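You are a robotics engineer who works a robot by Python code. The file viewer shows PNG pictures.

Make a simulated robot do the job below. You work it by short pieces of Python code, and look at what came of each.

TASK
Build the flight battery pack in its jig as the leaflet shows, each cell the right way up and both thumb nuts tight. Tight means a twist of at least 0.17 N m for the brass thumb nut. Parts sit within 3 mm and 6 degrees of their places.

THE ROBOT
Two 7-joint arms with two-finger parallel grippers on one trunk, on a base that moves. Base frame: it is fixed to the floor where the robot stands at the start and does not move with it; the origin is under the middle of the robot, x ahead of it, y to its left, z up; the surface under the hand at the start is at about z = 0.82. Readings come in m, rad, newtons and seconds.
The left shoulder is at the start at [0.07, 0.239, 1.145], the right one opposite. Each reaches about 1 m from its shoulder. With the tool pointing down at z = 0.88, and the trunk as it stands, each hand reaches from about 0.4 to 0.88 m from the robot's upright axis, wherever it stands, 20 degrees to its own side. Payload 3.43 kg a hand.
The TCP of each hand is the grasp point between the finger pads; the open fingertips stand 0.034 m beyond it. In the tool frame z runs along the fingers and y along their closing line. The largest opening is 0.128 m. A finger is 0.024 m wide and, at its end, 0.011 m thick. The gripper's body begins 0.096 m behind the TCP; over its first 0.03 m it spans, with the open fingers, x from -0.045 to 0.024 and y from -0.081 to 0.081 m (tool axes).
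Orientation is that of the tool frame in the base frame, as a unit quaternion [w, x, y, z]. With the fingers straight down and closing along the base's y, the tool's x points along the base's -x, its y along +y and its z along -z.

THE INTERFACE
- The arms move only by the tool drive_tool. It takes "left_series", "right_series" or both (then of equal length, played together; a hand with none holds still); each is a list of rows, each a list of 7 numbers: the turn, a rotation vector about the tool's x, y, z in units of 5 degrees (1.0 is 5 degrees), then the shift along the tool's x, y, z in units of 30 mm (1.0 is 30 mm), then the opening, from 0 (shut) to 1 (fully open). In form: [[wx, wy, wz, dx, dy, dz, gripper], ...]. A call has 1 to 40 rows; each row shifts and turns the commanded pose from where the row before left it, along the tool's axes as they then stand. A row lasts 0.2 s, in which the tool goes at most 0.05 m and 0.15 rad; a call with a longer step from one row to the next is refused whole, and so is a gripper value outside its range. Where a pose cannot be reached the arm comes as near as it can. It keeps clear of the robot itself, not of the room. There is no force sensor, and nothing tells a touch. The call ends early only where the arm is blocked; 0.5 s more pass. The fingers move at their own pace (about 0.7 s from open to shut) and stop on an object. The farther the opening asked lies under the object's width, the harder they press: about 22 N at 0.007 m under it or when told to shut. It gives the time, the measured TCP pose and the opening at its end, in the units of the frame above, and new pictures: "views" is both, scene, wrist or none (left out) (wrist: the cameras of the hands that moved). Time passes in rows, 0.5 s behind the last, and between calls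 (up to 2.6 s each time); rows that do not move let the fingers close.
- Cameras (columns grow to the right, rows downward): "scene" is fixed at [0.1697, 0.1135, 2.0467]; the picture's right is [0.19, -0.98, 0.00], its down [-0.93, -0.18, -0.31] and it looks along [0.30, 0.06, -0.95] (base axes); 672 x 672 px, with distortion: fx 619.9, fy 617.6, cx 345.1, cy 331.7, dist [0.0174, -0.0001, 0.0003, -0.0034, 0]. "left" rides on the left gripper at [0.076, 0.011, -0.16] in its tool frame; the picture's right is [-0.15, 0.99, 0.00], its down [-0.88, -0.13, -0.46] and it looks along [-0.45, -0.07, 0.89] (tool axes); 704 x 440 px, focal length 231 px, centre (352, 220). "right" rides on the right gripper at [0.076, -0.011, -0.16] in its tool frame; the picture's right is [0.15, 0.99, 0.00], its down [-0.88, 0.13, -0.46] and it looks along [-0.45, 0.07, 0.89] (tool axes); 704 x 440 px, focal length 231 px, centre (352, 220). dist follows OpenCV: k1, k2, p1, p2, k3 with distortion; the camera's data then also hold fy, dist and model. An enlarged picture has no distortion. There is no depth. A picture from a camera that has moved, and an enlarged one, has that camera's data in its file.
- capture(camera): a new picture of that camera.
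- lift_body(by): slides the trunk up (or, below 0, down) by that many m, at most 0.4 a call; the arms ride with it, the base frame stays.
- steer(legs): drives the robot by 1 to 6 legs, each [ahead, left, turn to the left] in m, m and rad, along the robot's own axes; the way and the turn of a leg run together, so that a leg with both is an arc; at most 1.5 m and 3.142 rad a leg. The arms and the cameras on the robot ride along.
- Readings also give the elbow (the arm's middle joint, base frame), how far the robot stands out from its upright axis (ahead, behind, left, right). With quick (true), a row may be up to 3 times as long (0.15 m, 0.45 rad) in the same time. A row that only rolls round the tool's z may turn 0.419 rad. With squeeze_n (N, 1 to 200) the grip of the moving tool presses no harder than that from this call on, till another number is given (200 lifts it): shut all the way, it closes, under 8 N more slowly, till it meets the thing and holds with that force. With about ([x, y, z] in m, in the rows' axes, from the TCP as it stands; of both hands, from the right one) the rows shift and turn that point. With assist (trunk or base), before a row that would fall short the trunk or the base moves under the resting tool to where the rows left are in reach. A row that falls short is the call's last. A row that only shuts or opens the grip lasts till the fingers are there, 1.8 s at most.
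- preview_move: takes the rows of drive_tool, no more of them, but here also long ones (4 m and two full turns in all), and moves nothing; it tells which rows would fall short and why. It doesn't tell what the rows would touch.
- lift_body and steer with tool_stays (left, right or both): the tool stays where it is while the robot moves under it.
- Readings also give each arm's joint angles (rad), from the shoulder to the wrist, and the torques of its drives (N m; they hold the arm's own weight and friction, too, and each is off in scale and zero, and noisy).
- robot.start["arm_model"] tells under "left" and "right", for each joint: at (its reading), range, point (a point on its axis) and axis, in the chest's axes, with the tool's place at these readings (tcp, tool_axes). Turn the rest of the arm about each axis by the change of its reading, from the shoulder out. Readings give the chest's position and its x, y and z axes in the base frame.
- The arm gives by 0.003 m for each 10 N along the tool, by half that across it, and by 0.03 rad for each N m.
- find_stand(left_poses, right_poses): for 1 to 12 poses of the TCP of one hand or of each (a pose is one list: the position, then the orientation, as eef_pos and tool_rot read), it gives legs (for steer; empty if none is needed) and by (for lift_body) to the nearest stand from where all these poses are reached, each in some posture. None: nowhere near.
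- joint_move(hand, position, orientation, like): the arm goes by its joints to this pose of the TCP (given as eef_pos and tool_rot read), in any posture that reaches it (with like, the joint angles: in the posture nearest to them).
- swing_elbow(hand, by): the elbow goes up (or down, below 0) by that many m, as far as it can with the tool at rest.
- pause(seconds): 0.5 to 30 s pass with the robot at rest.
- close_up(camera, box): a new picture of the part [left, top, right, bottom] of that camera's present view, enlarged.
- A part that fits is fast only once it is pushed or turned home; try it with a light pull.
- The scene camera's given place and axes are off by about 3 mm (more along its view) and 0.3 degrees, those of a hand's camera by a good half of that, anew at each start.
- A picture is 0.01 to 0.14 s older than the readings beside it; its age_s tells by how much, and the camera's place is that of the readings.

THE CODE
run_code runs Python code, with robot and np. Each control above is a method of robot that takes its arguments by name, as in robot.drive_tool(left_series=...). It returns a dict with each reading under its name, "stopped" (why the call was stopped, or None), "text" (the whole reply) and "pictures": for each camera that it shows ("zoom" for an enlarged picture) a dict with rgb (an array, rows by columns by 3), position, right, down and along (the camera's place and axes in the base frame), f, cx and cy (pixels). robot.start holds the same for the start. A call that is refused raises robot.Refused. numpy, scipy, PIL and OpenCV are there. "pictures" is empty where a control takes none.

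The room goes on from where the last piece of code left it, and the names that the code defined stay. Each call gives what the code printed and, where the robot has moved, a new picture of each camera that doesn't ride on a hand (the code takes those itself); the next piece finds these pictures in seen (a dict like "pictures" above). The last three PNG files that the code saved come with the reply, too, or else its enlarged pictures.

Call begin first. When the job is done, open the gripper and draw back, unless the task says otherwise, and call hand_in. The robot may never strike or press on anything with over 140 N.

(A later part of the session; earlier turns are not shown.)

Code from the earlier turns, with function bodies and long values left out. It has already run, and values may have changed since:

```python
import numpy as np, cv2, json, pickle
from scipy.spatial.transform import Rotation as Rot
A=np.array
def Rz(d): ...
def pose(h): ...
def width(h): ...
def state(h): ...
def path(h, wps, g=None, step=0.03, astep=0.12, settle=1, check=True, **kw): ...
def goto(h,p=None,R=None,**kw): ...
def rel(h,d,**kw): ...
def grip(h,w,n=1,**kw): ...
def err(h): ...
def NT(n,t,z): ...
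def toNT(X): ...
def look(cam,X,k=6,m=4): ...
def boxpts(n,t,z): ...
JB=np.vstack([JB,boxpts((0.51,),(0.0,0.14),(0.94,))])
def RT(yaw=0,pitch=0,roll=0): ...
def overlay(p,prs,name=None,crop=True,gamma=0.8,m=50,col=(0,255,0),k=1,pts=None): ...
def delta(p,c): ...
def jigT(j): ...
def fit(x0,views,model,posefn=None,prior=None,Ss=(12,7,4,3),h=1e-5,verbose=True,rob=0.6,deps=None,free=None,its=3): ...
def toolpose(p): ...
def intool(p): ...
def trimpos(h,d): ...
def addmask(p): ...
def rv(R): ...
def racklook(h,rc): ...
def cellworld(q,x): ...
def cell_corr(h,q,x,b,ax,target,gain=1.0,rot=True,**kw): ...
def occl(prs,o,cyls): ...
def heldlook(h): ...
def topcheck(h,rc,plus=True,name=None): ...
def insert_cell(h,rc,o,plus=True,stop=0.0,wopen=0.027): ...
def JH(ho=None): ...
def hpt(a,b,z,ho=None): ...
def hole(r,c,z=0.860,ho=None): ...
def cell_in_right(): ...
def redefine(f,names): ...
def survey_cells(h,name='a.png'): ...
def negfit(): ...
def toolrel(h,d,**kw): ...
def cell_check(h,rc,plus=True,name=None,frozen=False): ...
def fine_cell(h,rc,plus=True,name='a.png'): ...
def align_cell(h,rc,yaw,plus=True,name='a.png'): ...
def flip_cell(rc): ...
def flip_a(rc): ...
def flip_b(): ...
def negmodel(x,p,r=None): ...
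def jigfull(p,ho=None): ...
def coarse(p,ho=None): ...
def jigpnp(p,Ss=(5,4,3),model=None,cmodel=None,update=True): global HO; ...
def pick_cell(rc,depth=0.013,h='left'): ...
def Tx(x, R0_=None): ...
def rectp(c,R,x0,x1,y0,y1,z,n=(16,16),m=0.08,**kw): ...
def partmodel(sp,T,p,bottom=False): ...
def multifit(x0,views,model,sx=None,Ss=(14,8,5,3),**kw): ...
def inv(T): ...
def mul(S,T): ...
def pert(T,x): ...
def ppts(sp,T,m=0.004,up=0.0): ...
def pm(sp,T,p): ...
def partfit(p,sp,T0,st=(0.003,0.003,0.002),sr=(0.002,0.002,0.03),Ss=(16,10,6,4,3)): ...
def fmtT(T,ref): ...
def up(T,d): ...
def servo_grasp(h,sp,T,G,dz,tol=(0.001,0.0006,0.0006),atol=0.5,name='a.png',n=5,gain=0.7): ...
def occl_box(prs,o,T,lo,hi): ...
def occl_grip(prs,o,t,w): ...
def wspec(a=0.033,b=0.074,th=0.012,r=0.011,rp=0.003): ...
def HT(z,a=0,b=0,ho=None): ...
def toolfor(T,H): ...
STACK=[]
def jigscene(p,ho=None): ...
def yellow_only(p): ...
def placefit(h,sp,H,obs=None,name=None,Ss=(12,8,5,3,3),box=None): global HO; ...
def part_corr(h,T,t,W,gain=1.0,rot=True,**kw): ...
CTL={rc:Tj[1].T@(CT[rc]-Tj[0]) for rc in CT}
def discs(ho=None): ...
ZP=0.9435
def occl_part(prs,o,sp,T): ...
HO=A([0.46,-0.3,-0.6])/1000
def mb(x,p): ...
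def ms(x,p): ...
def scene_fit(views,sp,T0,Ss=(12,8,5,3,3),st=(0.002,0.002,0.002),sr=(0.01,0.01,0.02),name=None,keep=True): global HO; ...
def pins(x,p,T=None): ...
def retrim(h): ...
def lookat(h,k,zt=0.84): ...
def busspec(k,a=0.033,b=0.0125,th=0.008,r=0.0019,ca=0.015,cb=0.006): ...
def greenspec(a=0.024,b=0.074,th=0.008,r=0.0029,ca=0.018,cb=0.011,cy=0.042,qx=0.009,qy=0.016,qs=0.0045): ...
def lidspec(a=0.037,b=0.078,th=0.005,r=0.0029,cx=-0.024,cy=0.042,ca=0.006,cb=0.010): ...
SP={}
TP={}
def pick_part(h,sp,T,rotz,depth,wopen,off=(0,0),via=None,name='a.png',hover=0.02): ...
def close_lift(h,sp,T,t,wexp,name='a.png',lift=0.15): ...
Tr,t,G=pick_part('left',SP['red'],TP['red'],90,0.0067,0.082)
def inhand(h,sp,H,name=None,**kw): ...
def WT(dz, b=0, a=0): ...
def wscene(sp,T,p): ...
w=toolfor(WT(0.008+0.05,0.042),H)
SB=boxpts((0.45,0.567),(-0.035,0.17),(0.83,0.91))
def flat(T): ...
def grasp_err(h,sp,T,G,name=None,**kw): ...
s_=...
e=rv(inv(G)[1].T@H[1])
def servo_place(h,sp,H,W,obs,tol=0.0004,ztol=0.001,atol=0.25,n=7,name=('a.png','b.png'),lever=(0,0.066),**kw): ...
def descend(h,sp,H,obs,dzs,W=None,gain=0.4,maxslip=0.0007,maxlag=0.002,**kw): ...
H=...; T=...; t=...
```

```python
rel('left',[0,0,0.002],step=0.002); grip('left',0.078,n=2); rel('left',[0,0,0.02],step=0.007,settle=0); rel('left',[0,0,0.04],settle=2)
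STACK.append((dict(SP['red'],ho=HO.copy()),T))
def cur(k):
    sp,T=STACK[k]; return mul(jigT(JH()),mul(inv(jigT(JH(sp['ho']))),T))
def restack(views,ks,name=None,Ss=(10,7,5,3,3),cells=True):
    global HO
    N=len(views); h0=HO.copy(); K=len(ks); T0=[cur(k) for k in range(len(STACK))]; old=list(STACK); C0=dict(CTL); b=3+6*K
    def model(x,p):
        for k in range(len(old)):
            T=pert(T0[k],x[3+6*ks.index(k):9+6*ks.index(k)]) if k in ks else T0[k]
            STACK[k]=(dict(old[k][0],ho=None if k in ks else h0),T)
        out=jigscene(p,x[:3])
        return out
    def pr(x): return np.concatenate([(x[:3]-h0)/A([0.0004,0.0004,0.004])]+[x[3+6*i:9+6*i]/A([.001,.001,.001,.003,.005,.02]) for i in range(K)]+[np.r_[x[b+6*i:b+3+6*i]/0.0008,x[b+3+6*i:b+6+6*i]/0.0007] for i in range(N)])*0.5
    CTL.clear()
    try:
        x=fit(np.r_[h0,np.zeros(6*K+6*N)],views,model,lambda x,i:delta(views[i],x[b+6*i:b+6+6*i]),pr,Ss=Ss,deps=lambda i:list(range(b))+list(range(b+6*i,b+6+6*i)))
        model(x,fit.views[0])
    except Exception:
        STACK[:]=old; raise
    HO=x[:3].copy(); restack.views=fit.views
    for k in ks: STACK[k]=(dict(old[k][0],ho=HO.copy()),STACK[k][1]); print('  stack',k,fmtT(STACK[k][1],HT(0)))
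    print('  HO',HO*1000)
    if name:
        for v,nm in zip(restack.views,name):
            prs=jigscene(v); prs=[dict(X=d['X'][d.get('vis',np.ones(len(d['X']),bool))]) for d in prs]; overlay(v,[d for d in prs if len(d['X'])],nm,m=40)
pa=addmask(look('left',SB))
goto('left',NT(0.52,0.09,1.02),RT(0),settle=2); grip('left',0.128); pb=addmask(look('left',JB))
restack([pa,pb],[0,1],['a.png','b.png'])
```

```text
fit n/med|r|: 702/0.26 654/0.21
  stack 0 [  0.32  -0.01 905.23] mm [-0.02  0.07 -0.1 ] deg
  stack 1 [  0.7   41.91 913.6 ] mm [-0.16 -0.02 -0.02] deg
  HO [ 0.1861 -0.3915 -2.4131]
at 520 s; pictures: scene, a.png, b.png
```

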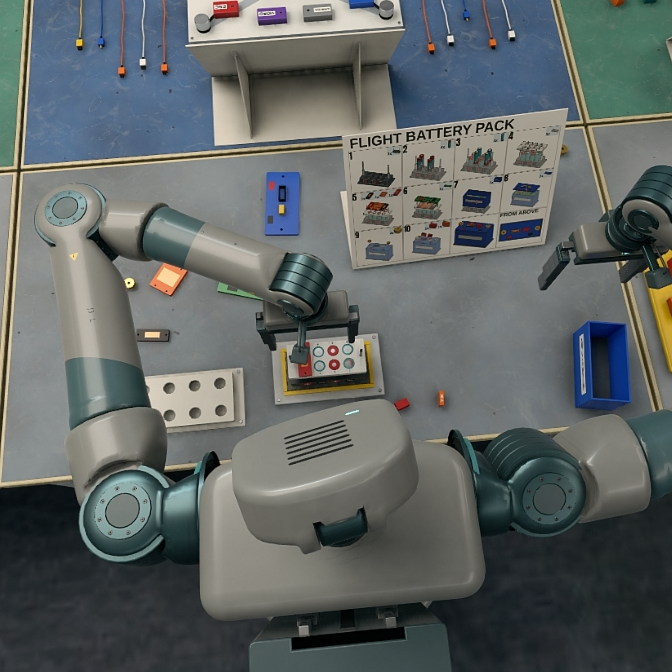

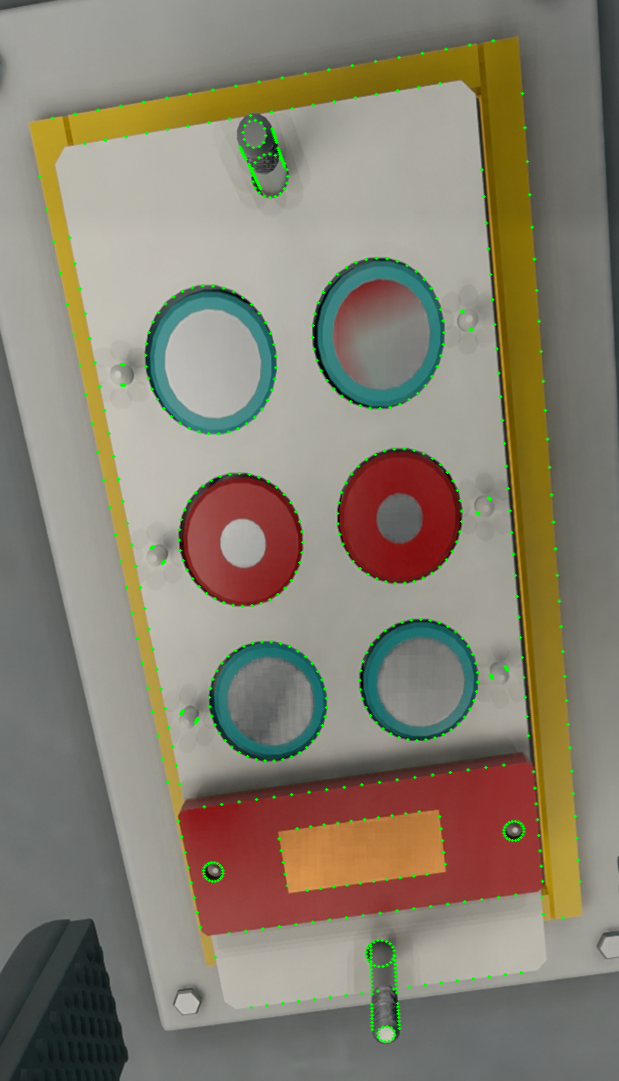

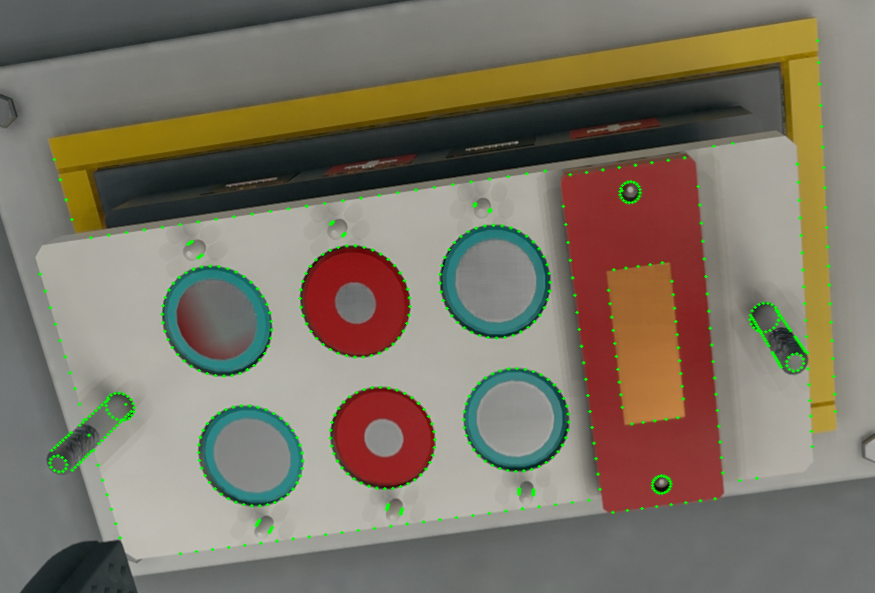

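```python
Tp_,t,G=pick_part('left',SP['orange'],TP['orange'],90,0.0067,0.082,via=[(NT(0.62,0.25,1.02),RT(30))])
H=close_lift('left',SP['orange'],Tp_,t,0.0655,name='c.png',lift=0.16)
w=toolfor(WT(0.008+0.05,0.0),H); print(rv(w[1]@RT(0).T),toNT(w[0]))
path('left',[(NT(0.62,0.2,1.03),RT(80)),(up(w,0.04))],settle=1); retrim('left'); goto('left',*w,settle=2); state('left')
T,H,t=servo_place('left',SP['orange'],H,lambda:WT(0.008+0.0105,0.0),None,tol=0.00055,ztol=0.0015,lever=(0.0285,0.014),box=SB,name=['b.png'])
```

```text
left p [0.5971 0.5828 0.885 ] ypr [73.07  0.    0.  ] w 0.0823 q [ 1.26  0.92 -1.53  1.8  -1.8   1.41 -1.25]
tool-wanted (tool axes) [ -0.95   2.06 -29.73] mm [ 0.01 -0.09 -0.09] deg fit 0.21/186 part z 0.8276 err [0. 0. 0.]
tool-wanted (tool axes) [  0.17  -0.62 -20.45] mm [-0.08 -0.15 -0.08] deg fit 0.21/187 part z 0.8280 err [ 0.3 -0.4  0.6]
tool-wanted (tool axes) [ 0.18  0.33 -3.19] mm [ 0.06 -0.08 -0.05] deg fit 0.30/185 part z 0.8274 err [ 0.1 -0.8  0.2]
tool-wanted (tool axes) [-0.83 -0.16 -0.1 ] mm [ 0.04 -0.23 -0.05] deg fit 0.28/182 part z 0.8286 err [ 1.2 -0.3  0.7]
width 0.0657
in hand change [ 0.18  0.46 -0.03] mm [ 0.07 -0.01 -0.02] deg fit 0.19/159 w 0.0657
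[ 0.1426 -0.126  89.8285] [0.5085 0.0675 0.9907]
left p [0.4671 0.2097 0.9903] ypr [106.51  -0.09   0.07] w 0.0657 q [ 1.41  0.24 -1.54  2.36 -1.69  1.67  0.55]
part [ -1.17  -0.03 962.69] mm [ 0.01  0.05 -0.05] deg | slip [ 0.01  0.02 -0.08] mm [0.04 0.02 0.01] deg | fit 0.37/522 | HO [ 0.19 -0.56 -3.2 ] dx 1.0 err [-0.9 -0.5 -0.4] tq [22.56 -0.62  8.46]
   ends [-1.5   0.   38.94] [-1.48 -0.05 38.98]
part [ -0.56  -0.17 928.45] mm [0.19 0.08 0.04] deg | slip [-0.   -0.06  0.16] mm [0.15 0.08 0.04] deg | fit 0.35/553 | HO [ 0.03 -0.6  -2.98] dx 1.7 err [-2.   0.4  1.1] tq [22.18 -0.39  8.39]
   ends [-0.93 -0.06  4.73] [-0.86 -0.2   4.71]
part [ -0.52  -0.52 923.86] mm [0.35 0.07 0.02] deg | slip [ 0.    0.02 -0.07] mm [ 0.11 -0.03 -0.01] deg | fit 0.39/557 | HO [ 0.02 -0.62 -3.11] dx 1.4 err [-2.7 -0.4  1.2] tq [22.14 -0.77  8.43]
   ends [-0.88 -0.4   0.18] [-0.82 -0.52  0.08]
part [  0.35  -0.07 923.92] mm [ 0.37  0.05 -0.02] deg | slip [-0.    0.01 -0.03] mm [ 0.07 -0.02 -0.02] deg | fit 0.40/553 | HO [ 0.07 -0.59 -3.27] dx 0.6 err [-1.6 -0.1  0.8] tq [23.06 -0.59  8.21]
   ends [0.01 0.04 0.25] [ 0.05 -0.04  0.13]
at 540 s; pictures: scene, a.png, c.png, b.png
```

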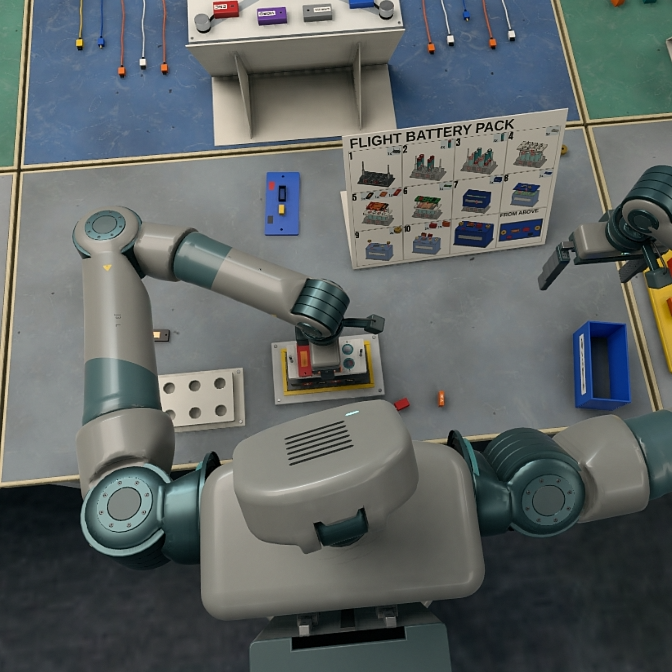

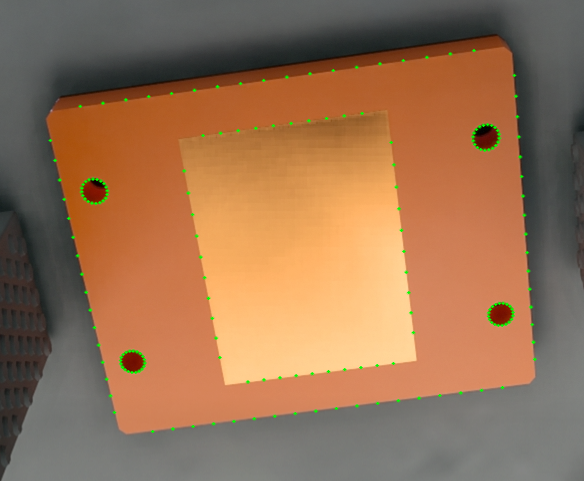

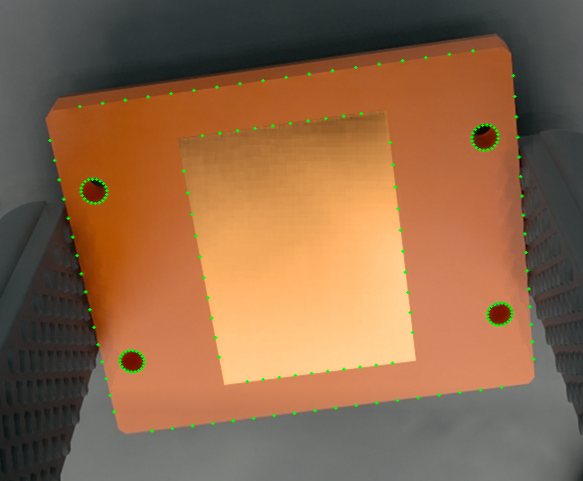

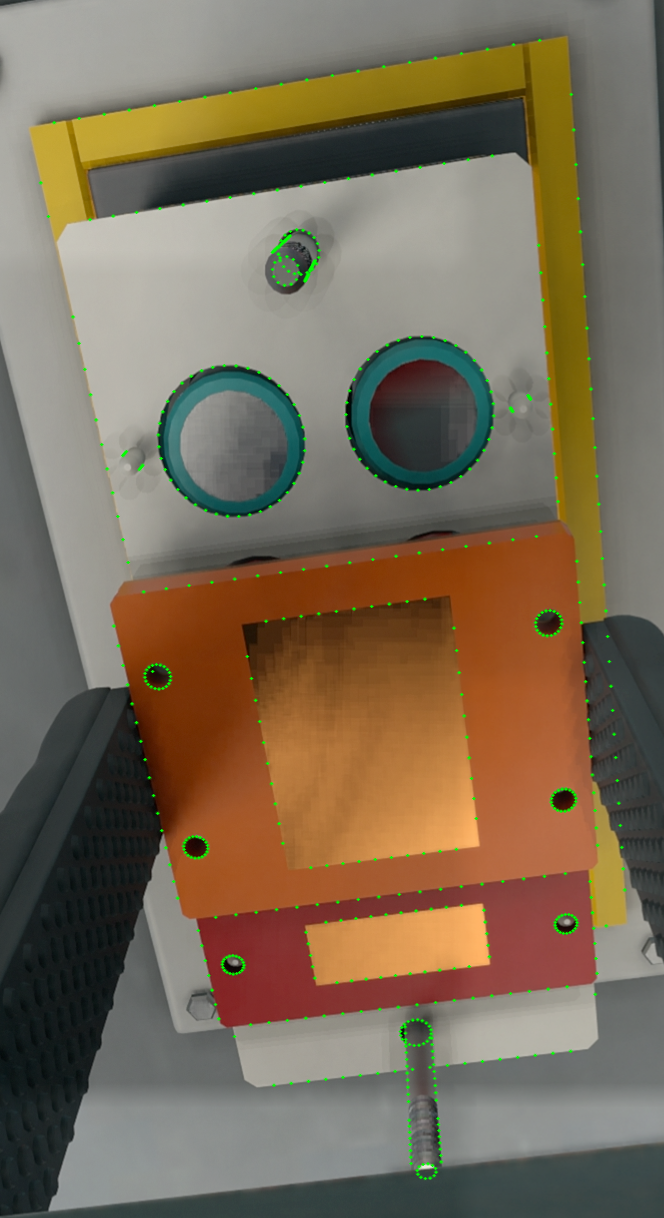

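```python
T,H,t=descend('left',SP['orange'],H,None,[0.003,0.002,0.002,0.002,0.0015,0.0015,0.001],W=lambda:WT(0.008,0.0),name=['a.png'],box=SB)
```

```text
part [  0.36  -0.06 923.91] mm [ 0.41  0.07 -0.01] deg | slip [ 0.01  0.01 -0.02] mm [0.04 0.02 0.01] deg | fit 0.41/552 | HO [ 0.07 -0.59 -3.24] dx 0.5 err [-1.6 -0.1  0.8] tq [23.06 -0.59  8.21]
part [ -0.15   1.   920.11] mm [ 0.51  0.02 -0.02] deg | slip [-0.01  0.   -0.05] mm [ 0.07 -0.05 -0.01] deg | fit 0.36/546 | HO [ 0.01 -0.56 -2.24] dx 0.9 err [-2.4  1.8  1.1] tq [22.44 -0.69  8.34]
   lag -0.8 slip 0.05 mm 0.07 deg
part [  0.12   0.67 918.67] mm [ 0.31 -0.19 -0.04] deg | slip [-0.    0.03 -0.04] mm [ 0.04 -0.07 -0.02] deg | fit 0.42/555 | HO [-0.08  0.06 -2.85] dx 0.2 err [-1.6  0.8  0.2] tq [21.84 -0.81  8.65]
   lag -0.2 slip 0.08 mm 0.13 deg
part [  0.41  -0.16 916.04] mm [ 0.47 -0.16 -0.11] deg | slip [ 0.01  0.02 -0.09] mm [ 0.03  0.03 -0.01] deg | fit 0.45/560 | HO [-0.29  0.06 -2.18] dx 0.7 err [-2.8  0.2 -0.6] tq [21.74 -0.96  8.3 ]
   lag -0.9 slip 0.17 mm 0.15 deg
part [  0.57   0.02 914.07] mm [ 0.48 -0.03 -0.08] deg | slip [-0.    0.03 -0.06] mm [0.02 0.03 0.02] deg | fit 0.46/559 | HO [-0.22  0.06 -1.31] dx 0.7 err [-2.1  1.5 -1.1] tq [22.38 -0.82  8.69]
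   lag -0.8 slip 0.23 mm 0.17 deg
part [  0.56   0.08 913.7 ] mm [ 0.28 -0.09 -0.1 ] deg | slip [ 0.   -0.01  0.02] mm [0.02 0.07 0.02] deg | fit 0.42/560 | HO [-0.25  0.13 -2.03] dx 1.3 err [-2.   1.7  0. ] tq [21.92 -0.61  7.74]
   lag 0.3 slip 0.21 mm 0.19 deg
part [  0.58   0.05 913.7 ] mm [ 0.29 -0.04 -0.11] deg | slip [-0.   -0.01  0.03] mm [0.02 0.06 0.01] deg | fit 0.42/564 | HO [-0.24  0.12 -2.  ] dx 1.3 err [-1.8  1.6  1.5] tq [20.51  0.27  6.71]
   lag 1.8 slip 0.18 mm 0.21 deg
part [  0.6    0.05 913.7 ] mm [ 0.29 -0.01 -0.1 ] deg | slip [ 0. -0.  0.] mm [0.01 0.03 0.01] deg | fit 0.42/563 | HO [-0.23  0.12 -1.95] dx 1.4 err [-1.7  1.6  2.5] tq [20.5  -0.72  6.35]
   lag 2.8 slip 0.17 mm 0.22 deg
HALT
at 545 s; pictures: scene, a.png
```

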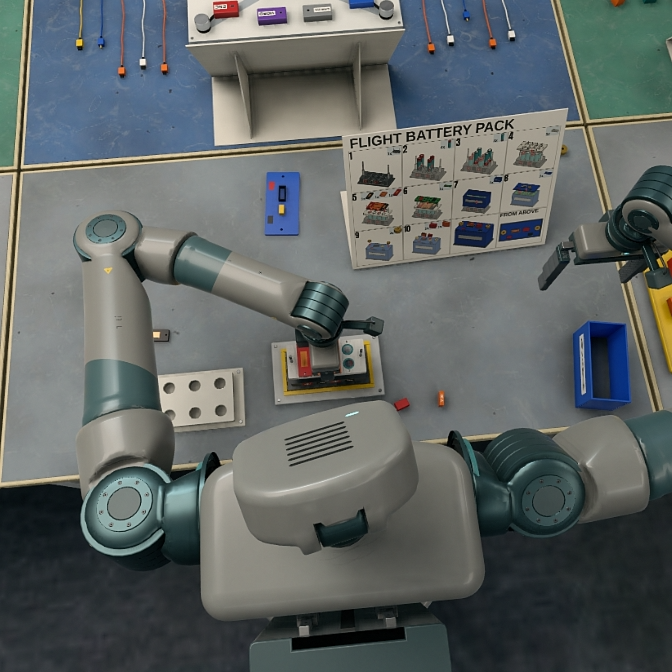

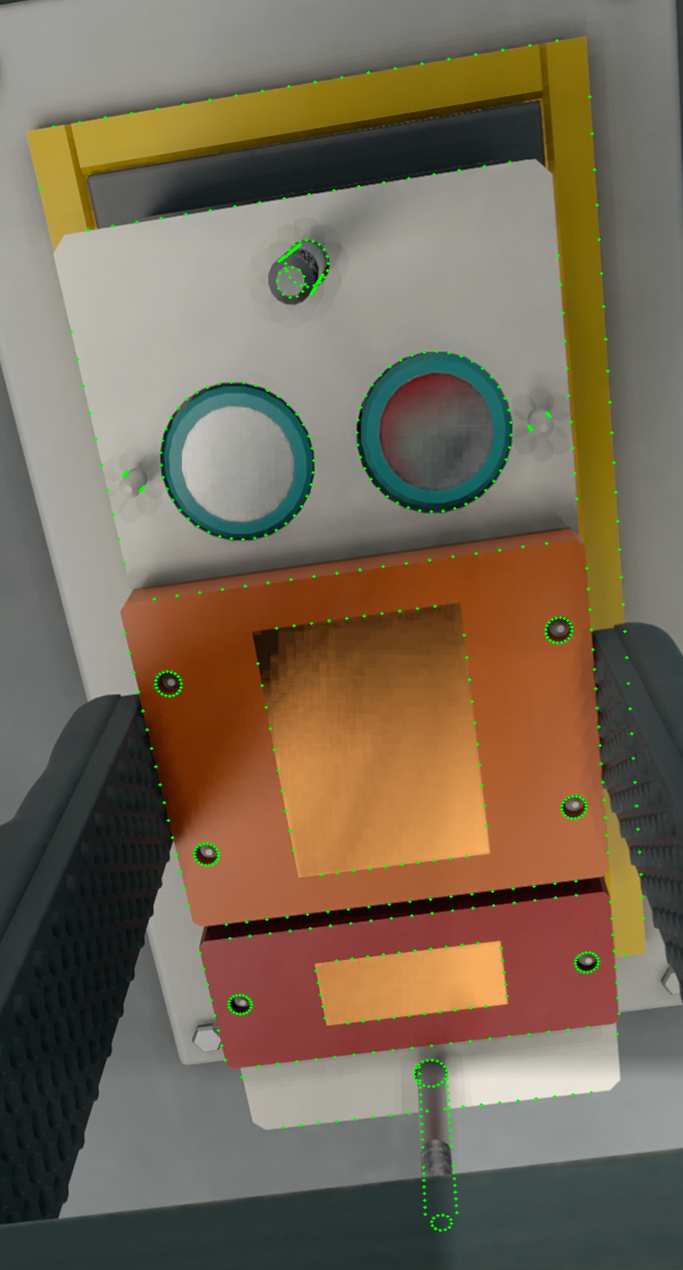

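```python
def release(h,sp,T,wopen,ks,unload=0.002):
    rel(h,[0,0,unload],step=0.002); grip(h,wopen,n=2); rel(h,[0,0,0.02],step=0.007,settle=0); rel(h,[0,0,0.04],settle=2)
    STACK.append((dict(sp,ho=HO.copy()),T))
    pa=addmask(look(h,SB)); retrim(h)
    goto(h,NT(0.52,0.08,1.02),RT(0),settle=2); grip(h,0.128); pb=addmask(look(h,JB))
    restack([pa,pb],ks,['a.png','b.png'])
release('left',SP['orange'],T,0.078,[0,1,2])
Tp_,t,G=pick_part('left',SP['black'],TP['black'],-90,0.0067,0.082,via=[(NT(0.58,0.28,1.02),RT(0))])
H=close_lift('left',SP['black'],Tp_,t,0.0655,name='c.png',lift=0.16)
w=toolfor(WT(0.008+0.05,-0.042),H); print(rv(w[1]@RT(0).T),toNT(w[0]))
path('left',[(NT(0.56,0.2,1.03),RT(-30)),(up(w,0.04))],settle=1); retrim('left'); goto('left',*w,settle=2); state('left')
T,H,t=servo_place('left',SP['black'],H,lambda:WT(0.008+0.0105,-0.042),None,tol=0.00055,ztol=0.0015,lever=(0.0285,0.0),box=SB,name=['a.png'])
```

```text
fit n/med|r|: 661/0.30 605/0.29
  stack 0 [  0.02   0.35 905.24] mm [ 0.02 -0.09  0.01] deg
  stack 1 [  0.44  42.07 913.53] mm [-0.25 -0.01 -0.01] deg
  stack 2 [  0.31   0.31 913.72] mm [0.29 0.09 0.02] deg
  HO [-0.0333 -0.3813 -1.725 ]
left p [0.4667 0.5787 0.8885] ypr [10.44  0.24 -0.09] w 0.0819 q [ 1.28  1.18 -1.63  2.19 -1.86  1.37 -2.2 ]
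tool-wanted (tool axes) [  2.41   0.9  -32.02] mm [0.15 0.06 0.14] deg fit 0.12/122 part z 0.8274 err [0. 0. 0.]
tool-wanted (tool axes) [ -0.66  -1.24 -20.53] mm [0.06 0.11 0.12] deg fit 0.20/121 part z 0.8267 err [ 1.2 -2.5 -1.9]
tool-wanted (tool axes) [-0.74  0.51 -2.59] mm [0.01 0.02 0.11] deg fit 0.21/115 part z 0.8280 err [-0.3 -1.3 -0.6]
tool-wanted (tool axes) [-0.64  0.28 -1.46] mm [0.08 0.02 0.14] deg fit 0.19/117 part z 0.8276 err [ 2.2 -1.3 -0.4]
tool-wanted (tool axes) [-0.5   0.1  -0.43] mm [0.07 0.06 0.13] deg fit 0.20/117 part z 0.8278 err [ 2.  -1.1 -1.4]
width 0.0655
in hand change [ 0.06 -0.25 -0.08] mm [ 0.31  0.06 -0.09] deg fit 0.17/97 w 0.0655
[ -0.1398  -0.2445 -90.1261] [0.5091 0.0254 0.9911]
left p [0.4798 0.1702 0.9912] ypr [-73.33  -0.41   0.02] w 0.0655 q [ 1.47  0.14 -1.59  2.27 -1.68  1.6  -2.57]
part [  0.29 -41.68 962.93] mm [-0.21  0.06  0.3 ] deg | slip [-0.01 -0.12 -0.29] mm [0.   0.07 0.02] deg | fit 0.31/600 | HO [ 0.15 -0.28 -2.56] dx 0.4 err [-0.7  0.2  0.1] tq [23.75 -1.    9.1 ]
   ends [ 0.26  0.09 39.15] [ 0.26 -0.21 39.21]
part [ -1.97 -42.18 927.12] mm [-0.12  0.2  -0.23] deg | slip [0.01 0.   0.01] mm [ 0.    0.03 -0.01] deg | fit 0.37/591 | HO [ 0.19 -0.26 -2.09] dx 0.3 err [-3.  -0.4 -0.8] tq [22.17 -0.06  8.85]
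   ends [-2.02 -0.66  3.28] [-2.02 -0.43  3.48]
part [  0.03 -42.13 924.6 ] mm [-0.05  0.27 -0.28] deg | slip [-0.    0.05  0.12] mm [ 0.    0.12 -0.06] deg | fit 0.34/592 | HO [ 0.1  -0.4  -2.12] dx 0.6 err [-2.1 -0.5 -0.2] tq [22.52  0.28  9.3 ]
   ends [-0.03 -0.62  0.73] [-0.03 -0.34  0.99]
part [  0.   -42.04 924.5 ] mm [-0.03  0.32 -0.29] deg | slip [0.01 0.01 0.02] mm [0.   0.06 0.  ] deg | fit 0.32/592 | HO [ 0.09 -0.43 -2.13] dx 0.6 err [-2.  -0.6  0.2] tq [22.98 -0.48  9.99]
   ends [-0.07 -0.53  0.6 ] [-0.06 -0.24  0.92]
at 575 s; pictures: scene, b.png, c.png, a.png
```

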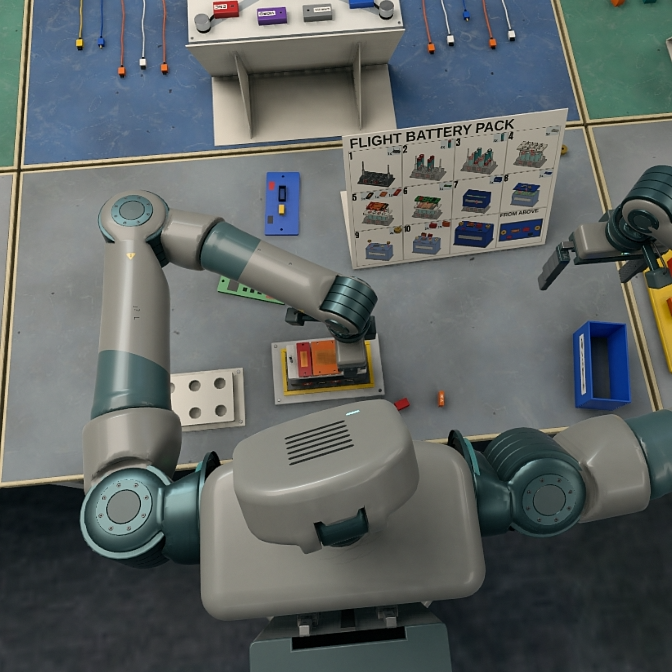

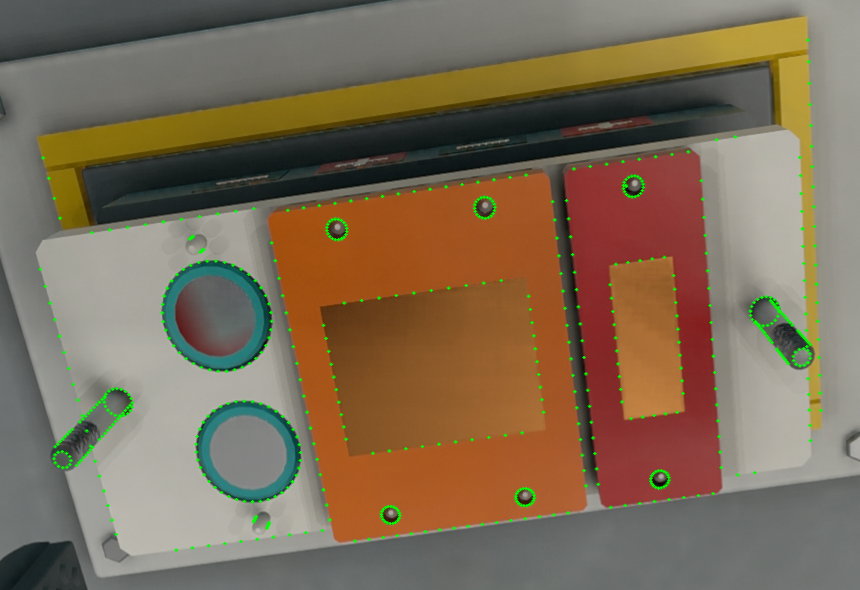

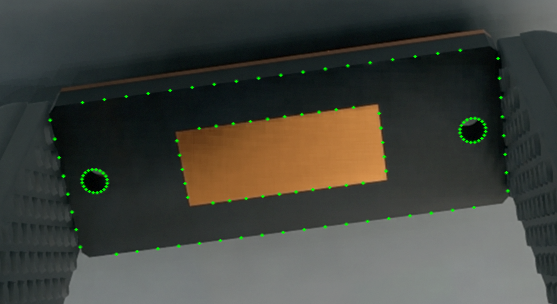

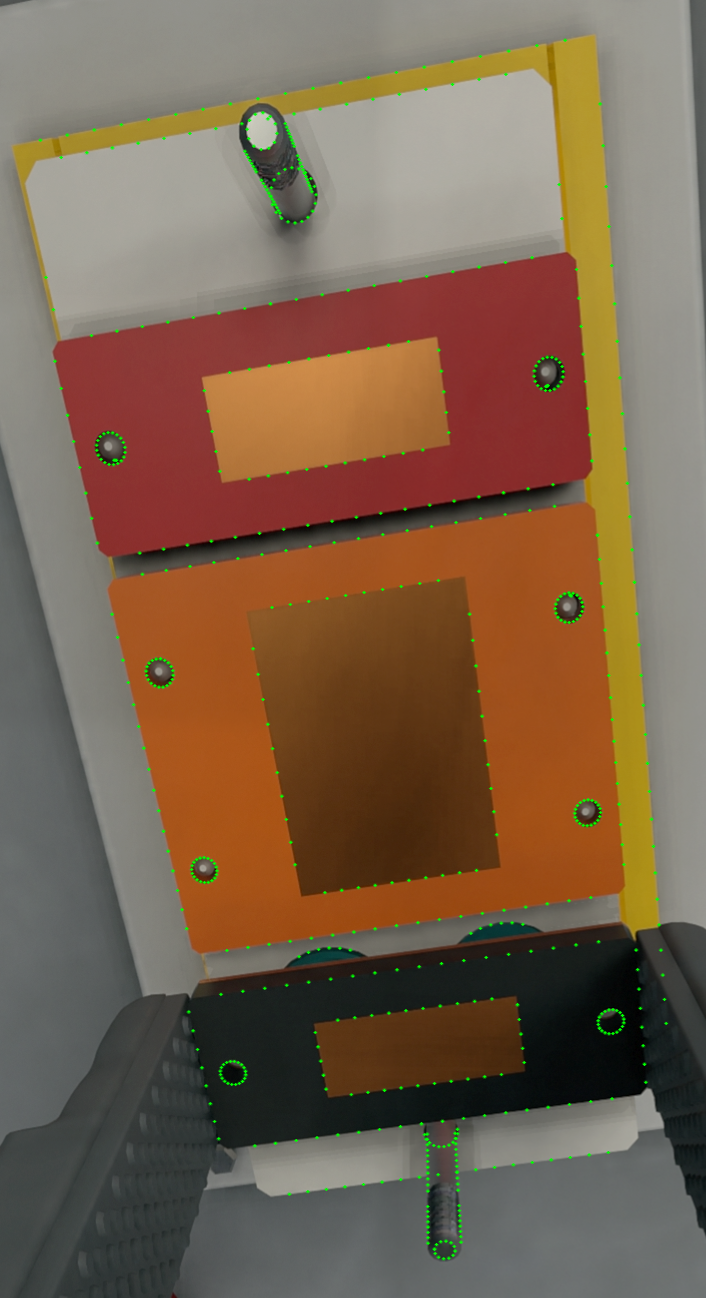

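```python
T,H,t=descend('left',SP['black'],H,None,[0.003,0.002,0.002,0.002,0.0015,0.0015,0.001,0.001],W=lambda:WT(0.008,-0.042),name=['a.png'],box=SB)
```

```text
part [ -0.   -42.04 924.48] mm [-0.03  0.38 -0.33] deg | slip [-0.   -0.01 -0.02] mm [ 0.    0.06 -0.04] deg | fit 0.31/593 | HO [ 0.1  -0.42 -2.07] dx 0.6 err [-2.  -0.6  0.2] tq [22.98 -0.48  9.99]
part [  0.28 -41.96 920.91] mm [-0.13  0.44 -0.35] deg | slip [-0.   -0.01 -0.04] mm [ 0.    0.05 -0.03] deg | fit 0.37/583 | HO [ 0.14 -0.28 -2.47] dx 1.1 err [-1.2 -0.4  0.7] tq [23.03 -0.89  8.58]
   lag -0.6 slip 0.04 mm 0.05 deg
part [  0.12 -41.71 918.33] mm [-0.14  0.49 -0.34] deg | slip [ 0.   -0.02 -0.03] mm [0.   0.01 0.01] deg | fit 0.35/592 | HO [ 0.22 -0.22 -2.15] dx 0.9 err [-3.2 -1.8 -0.2] tq [21.71 -0.56  9.2 ]
   lag -1.2 slip 0.07 mm 0.06 deg
part [  0.26 -40.88 916.71] mm [-0.14  0.43 -0.32] deg | slip [0.01 0.15 0.29] mm [-0.   -0.05  0.02] deg | fit 0.40/592 | HO [ 0.17 -0.23 -2.39] dx 1.4 err [-1.1  0.2 -1.4] tq [23.59 -1.43  9.05]
   lag -0.8 slip 0.22 mm 0.01 deg
part [  0.25 -40.95 915.01] mm [-0.14  0.41 -0.31] deg | slip [-0.01 -0.06 -0.13] mm [-0.   -0.04  0.01] deg | fit 0.37/589 | HO [ 0.16 -0.29 -2.55] dx 0.5 err [-1.8  0.8 -0.4] tq [22.92 -0.35  9.39]
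   lag -0.5 slip 0.09 mm 0.04 deg
part [  0.28 -41.47 913.97] mm [-0.04  0.35 -0.3 ] deg | slip [ 0.01 -0.05 -0.09] mm [ 0.   -0.03  0.01] deg | fit 0.36/586 | HO [ 0.21 -0.22 -1.92] dx 1.3 err [-1.2 -0.8  0.6] tq [21.81 -1.65  8.14]
   lag -0.0 slip 0.01 mm 0.06 deg
part [  0.31 -41.32 914.05] mm [-0.08  0.39 -0.37] deg | slip [-0.01  0.06  0.13] mm [ 0.    0.01 -0.04] deg | fit 0.41/588 | HO [ 0.21 -0.24 -2.13] dx 1.4 err [-1.  -0.6  2. ] tq [19.82 -0.66  7.15]
   lag 1.6 slip 0.12 mm 0.05 deg
part [  0.36 -41.38 913.96] mm [-0.07  0.35 -0.3 ] deg | slip [ 0.01 -0.04 -0.08] mm [-0.   -0.05  0.07] deg | fit 0.39/589 | HO [ 0.22 -0.25 -2.14] dx 1.4 err [-0.9 -0.5  3. ] tq [21.42 -0.98  6.53]
   lag 2.5 slip 0.05 mm 0.10 deg
HALT
at 580 s; pictures: scene, a.png
```

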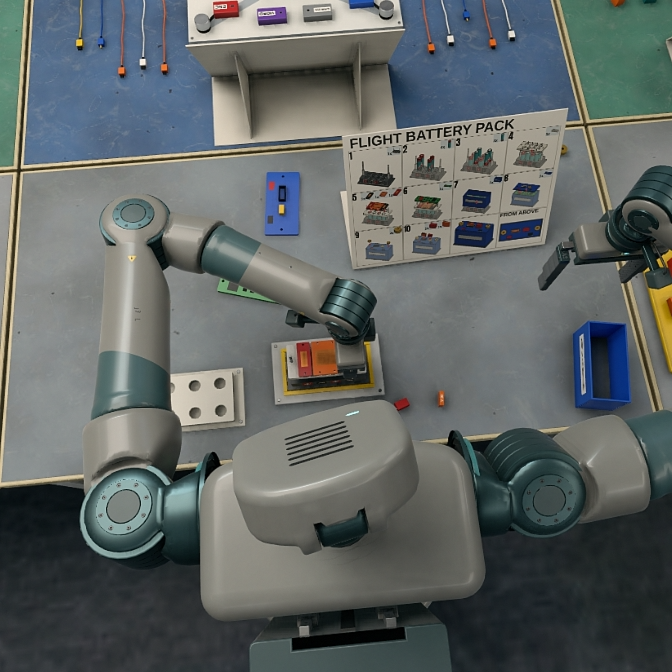

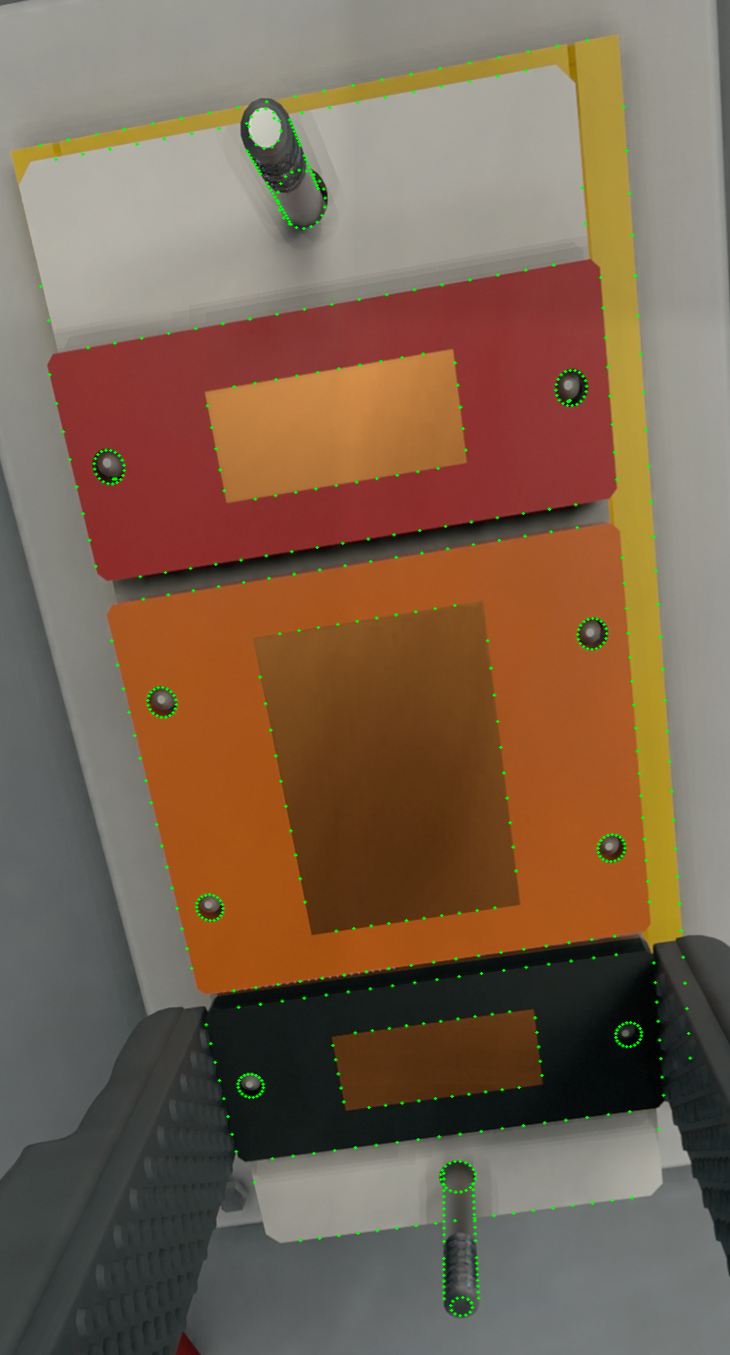

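```python
release('left',SP['black'],T,0.078,[0,1,2,3])
SP['green']['sr']=(0.005,0.003,0.02)
Tp_,t,G=pick_part('left',SP['green'],TP['green'],-90,0.0064,0.066,via=[(NT(0.62,0.16,1.02),RT(40))])
H=close_lift('left',SP['green'],Tp_,t,0.0478,name='c.png',lift=0.17)
w=toolfor(HT(ZP+0.008+0.03),H); print(rv(w[1]@RT(0).T),toNT(w[0]))
path('left',[(NT(0.62,0.16,1.04),RT(-10)),(up(w,0.03))],settle=1); retrim('left'); goto('left',*w,settle=2); state('left')
T,H,t=servo_place('left',SP['green'],H,lambda:HT(ZP+0.008+0.0028),None,tol=0.00055,ztol=0.0015,box=SB,name=['a.png'])
```

```text
fit n/med|r|: 637/0.26 592/0.22
  stack 0 [  0.09   0.41 905.17] mm [-0.07 -0.01 -0.1 ] deg
  stack 1 [  0.44  42.08 913.47] mm [-0.31 -0.05 -0.06] deg
  stack 2 [  0.34   0.34 913.62] mm [ 0.12  0.1  -0.01] deg
  stack 3 [  0.35 -41.57 913.71] mm [ 0.02  0.07 -0.14] deg
  HO [ 0.1757 -0.3881 -2.3903]
left p [0.611  0.3992 0.8863] ypr [89.35  0.    0.16] w 0.0657 q [ 1.27  0.62 -1.57  1.93 -1.86  1.5  -0.55]
tool-wanted (tool axes) [  0.09   2.27 -31.33] mm [-0.14  0.   -0.27] deg fit 0.14/348 part z 0.8289 err [0. 0. 0.]
tool-wanted (tool axes) [ -1.04  -0.27 -20.76] mm [-0.14  0.14 -0.26] deg fit 0.16/348 part z 0.8282 err [0.5 2.5 0.8]
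tool-wanted (tool axes) [ 0.32  0.35 -2.96] mm [ 0.11 -0.17  0.09] deg fit 0.20/330 part z 0.8283 err [-1.7  0.5  1.2]
tool-wanted (tool axes) [ 0.72 -0.8  -2.18] mm [-0.01 -0.12  0.07] deg fit 0.21/330 part z 0.8286 err [-0.  -0.8  2. ]
tool-wanted (tool axes) [-0.77 -0.22  0.04] mm [ 0.   -0.21  0.08] deg fit 0.21/330 part z 0.8289 err [-0.6  2.1  1.7]
width 0.0476
in hand change [-0.2  -0.18  0.21] mm [-0.03 -0.03 -0.  ] deg fit 0.21/311 w 0.0476
[ -0.1204  -0.1514 -90.2109] [0.5094 0.0666 1.0088]
left p [0.4702 0.211  1.0093] ypr [-73.33  -0.14  -0.18] w 0.0476 q [ 1.46  0.24 -1.52  2.35 -1.63  1.66 -2.59]
part [  1.26   0.76 981.25] mm [-0.14  0.27  0.38] deg | slip [-0.04 -0.11 -0.3 ] mm [-0.13 -0.04  0.03] deg | fit 0.23/385 | HO [ 0.22 -0.26 -2.45] dx 1.3 err [1.6 0.9 0.5] tq [22.91 -0.39  7.86]
   ends [ 0.79  0.74 26.79] [ 1.66  0.74 27.11]
part [ -0.69   0.84 956.1 ] mm [-0.09 -0.29 -0.2 ] deg | slip [-0.   -0.   -0.01] mm [-0.01 -0.03 -0.  ] deg | fit 0.27/429 | HO [ 0.15 -0.37 -1.08] dx 0.6 err [ 0.1  1.7 -0.7] tq [22.31 -0.23  8.39]
   ends [-0.42  0.82  1.69] [-0.88  0.82  1.91]
part [  0.14  -0.21 955.16] mm [-0.1  -0.27 -0.23] deg | slip [0.   0.01 0.04] mm [0.01 0.03 0.01] deg | fit 0.24/436 | HO [ 0.13 -0.28 -1.43] dx 0.8 err [-0.9  1.9  0.4] tq [22.12 -0.78  9.06]
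   ends [ 0.45 -0.23  0.74] [-0.09 -0.22  0.98]
at 607 s; pictures: scene, b.png, c.png, a.png
```

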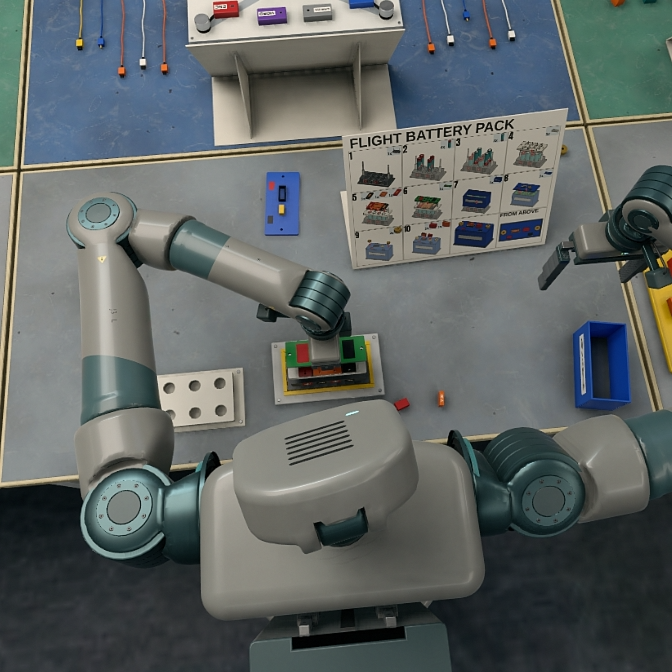

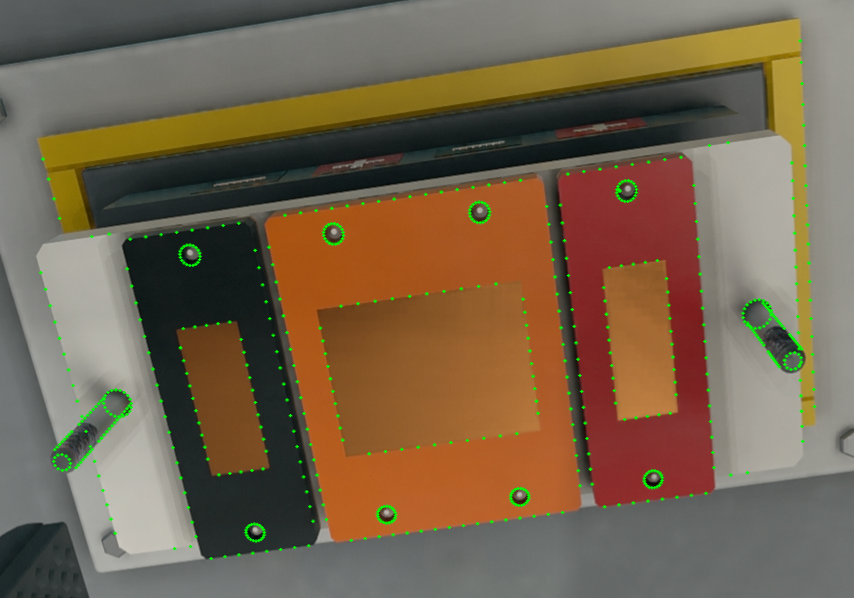

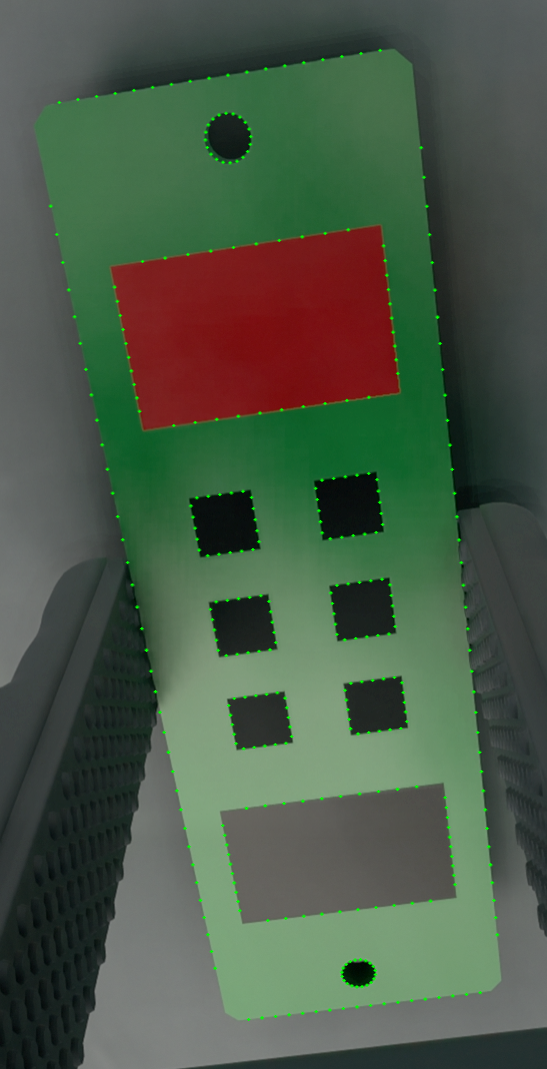

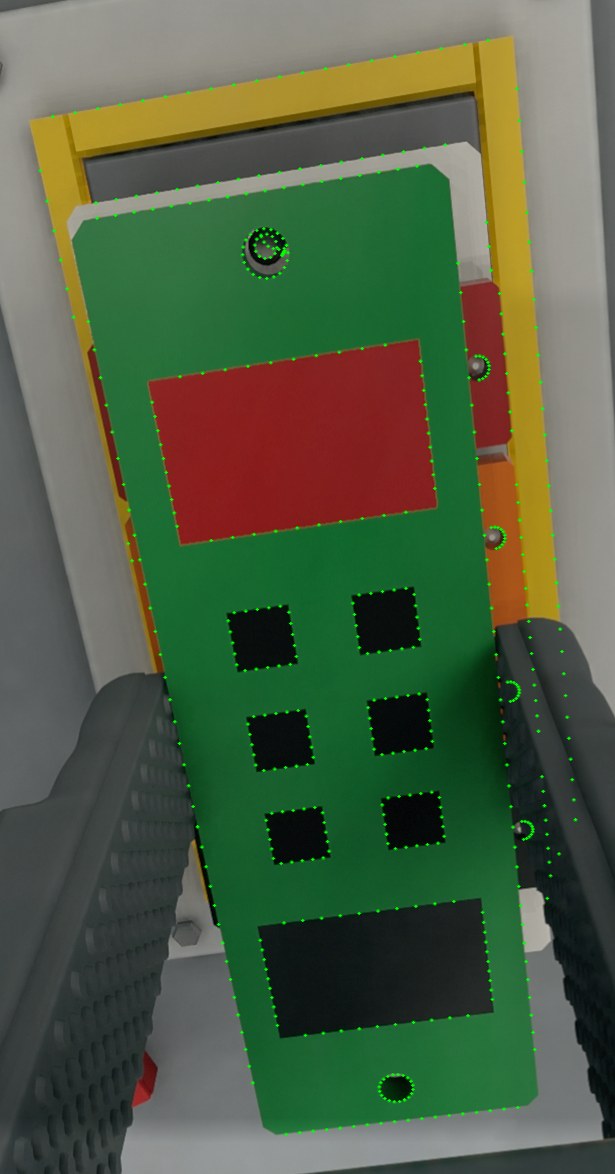

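```python
T,H,t=descend('left',SP['green'],H,None,[0.004,0.003,0.005,0.008,0.008,0.003,0.002,0.0015,0.0015,0.001,0.001],name=['a.png'],box=SB,gain=0.3)
```

```text
part [  0.14  -0.21 955.15] mm [-0.12 -0.25 -0.23] deg | slip [ 0.   -0.   -0.01] mm [-0.01  0.01  0.  ] deg | fit 0.22/435 | HO [ 0.12 -0.27 -1.49] dx 0.7 err [-0.9  1.9  0.4] tq [22.12 -0.78  9.06]
part [  0.53  -0.1  950.42] mm [-0.1  -0.16 -0.18] deg | slip [0.   0.01 0.02] mm [ 0.01  0.01 -0.  ] deg | fit 0.23/456 | HO [ 0.24 -0.3  -2.29] dx 0.9 err [ 1.1  2.3 -1.4] tq [22.15 -0.32  9.05]
   lag -0.7 slip 0.02 mm 0.01 deg
part [  0.13  -0.37 947.72] mm [-0.16 -0.1  -0.17] deg | slip [-0.01 -0.   -0.01] mm [0.03 0.03 0.01] deg | fit 0.23/464 | HO [ 0.27 -0.19 -2.28] dx 1.4 err [ 0.5 -0.2  0.1] tq [22.13 -0.64  8.78]
   lag -0.4 slip 0.01 mm 0.04 deg
part [  0.26  -0.11 942.98] mm [-0.12 -0.06 -0.16] deg | slip [ 0.01 -0.   -0.01] mm [ 0.    0.03 -0.01] deg | fit 0.30/479 | HO [ 0.34 -0.22 -2.04] dx 0.8 err [-0.6  1.1 -0.6] tq [21.69 -0.43  9.16]
   lag -0.2 slip 0.00 mm 0.06 deg
part [  0.39  -0.33 934.5 ] mm [-0.01 -0.08 -0.09] deg | slip [-0.01 -0.01  0.  ] mm [0.02 0.02 0.  ] deg | fit 0.30/487 | HO [ 0.15 -0.3  -2.38] dx 0.6 err [ 0.6  1.5 -2.1] tq [22.58 -0.17  8.91]
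   lag -0.6 slip 0.01 mm 0.08 deg
part [  0.38  -0.05 926.68] mm [ 0.01 -0.13 -0.11] deg | slip [ 0.   -0.01 -0.03] mm [ 0.02  0.05 -0.  ] deg | fit 0.33/494 | HO [ 0.1  -0.34 -1.05] dx 1.0 err [ 1.5  1.8 -1. ] tq [22.28 -0.51  8.34]
   lag -0.5 slip 0.03 mm 0.13 deg
part [  0.39   0.23 924.03] mm [-0.05 -0.04 -0.09] deg | slip [-0.    0.01  0.02] mm [-0.01  0.01 -0.01] deg | fit 0.30/502 | HO [ 0.2  -0.26 -2.42] dx 0.7 err [ 0.9  2.  -0.5] tq [22.45 -0.55  8.59]
   lag -0.1 slip 0.02 mm 0.13 deg
part [  0.34  -0.38 922.27] mm [-0.   -0.02 -0.11] deg | slip [ 0.   -0.01 -0.01] mm [-0.    0.02  0.01] deg | fit 0.29/512 | HO [ 0.21 -0.3  -2.  ] dx 0.5 err [2.  1.7 0.8] tq [22.4  -1.24  8.29]
   lag 0.1 slip 0.02 mm 0.15 deg
part [  0.35  -0.35 921.72] mm [-0.02  0.08 -0.13] deg | slip [ 0.    0.   -0.01] mm [-0.    0.01 -0.  ] deg | fit 0.32/509 | HO [ 0.22 -0.4  -3.21] dx 0.7 err [1.2 0.1 0.3] tq [21.5   0.07  8.54]
   lag 1.1 slip 0.03 mm 0.16 deg
part [  0.35  -0.35 921.72] mm [-0.02  0.11 -0.13] deg | slip [-0. -0. -0.] mm [-0.    0.    0.01] deg | fit 0.33/512 | HO [ 0.22 -0.41 -3.32] dx 0.8 err [ 1.3 -0.   1.8] tq [21.31  0.35  7.29]
   lag 2.6 slip 0.03 mm 0.16 deg
HALT
at 615 s; pictures: scene, a.png
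```

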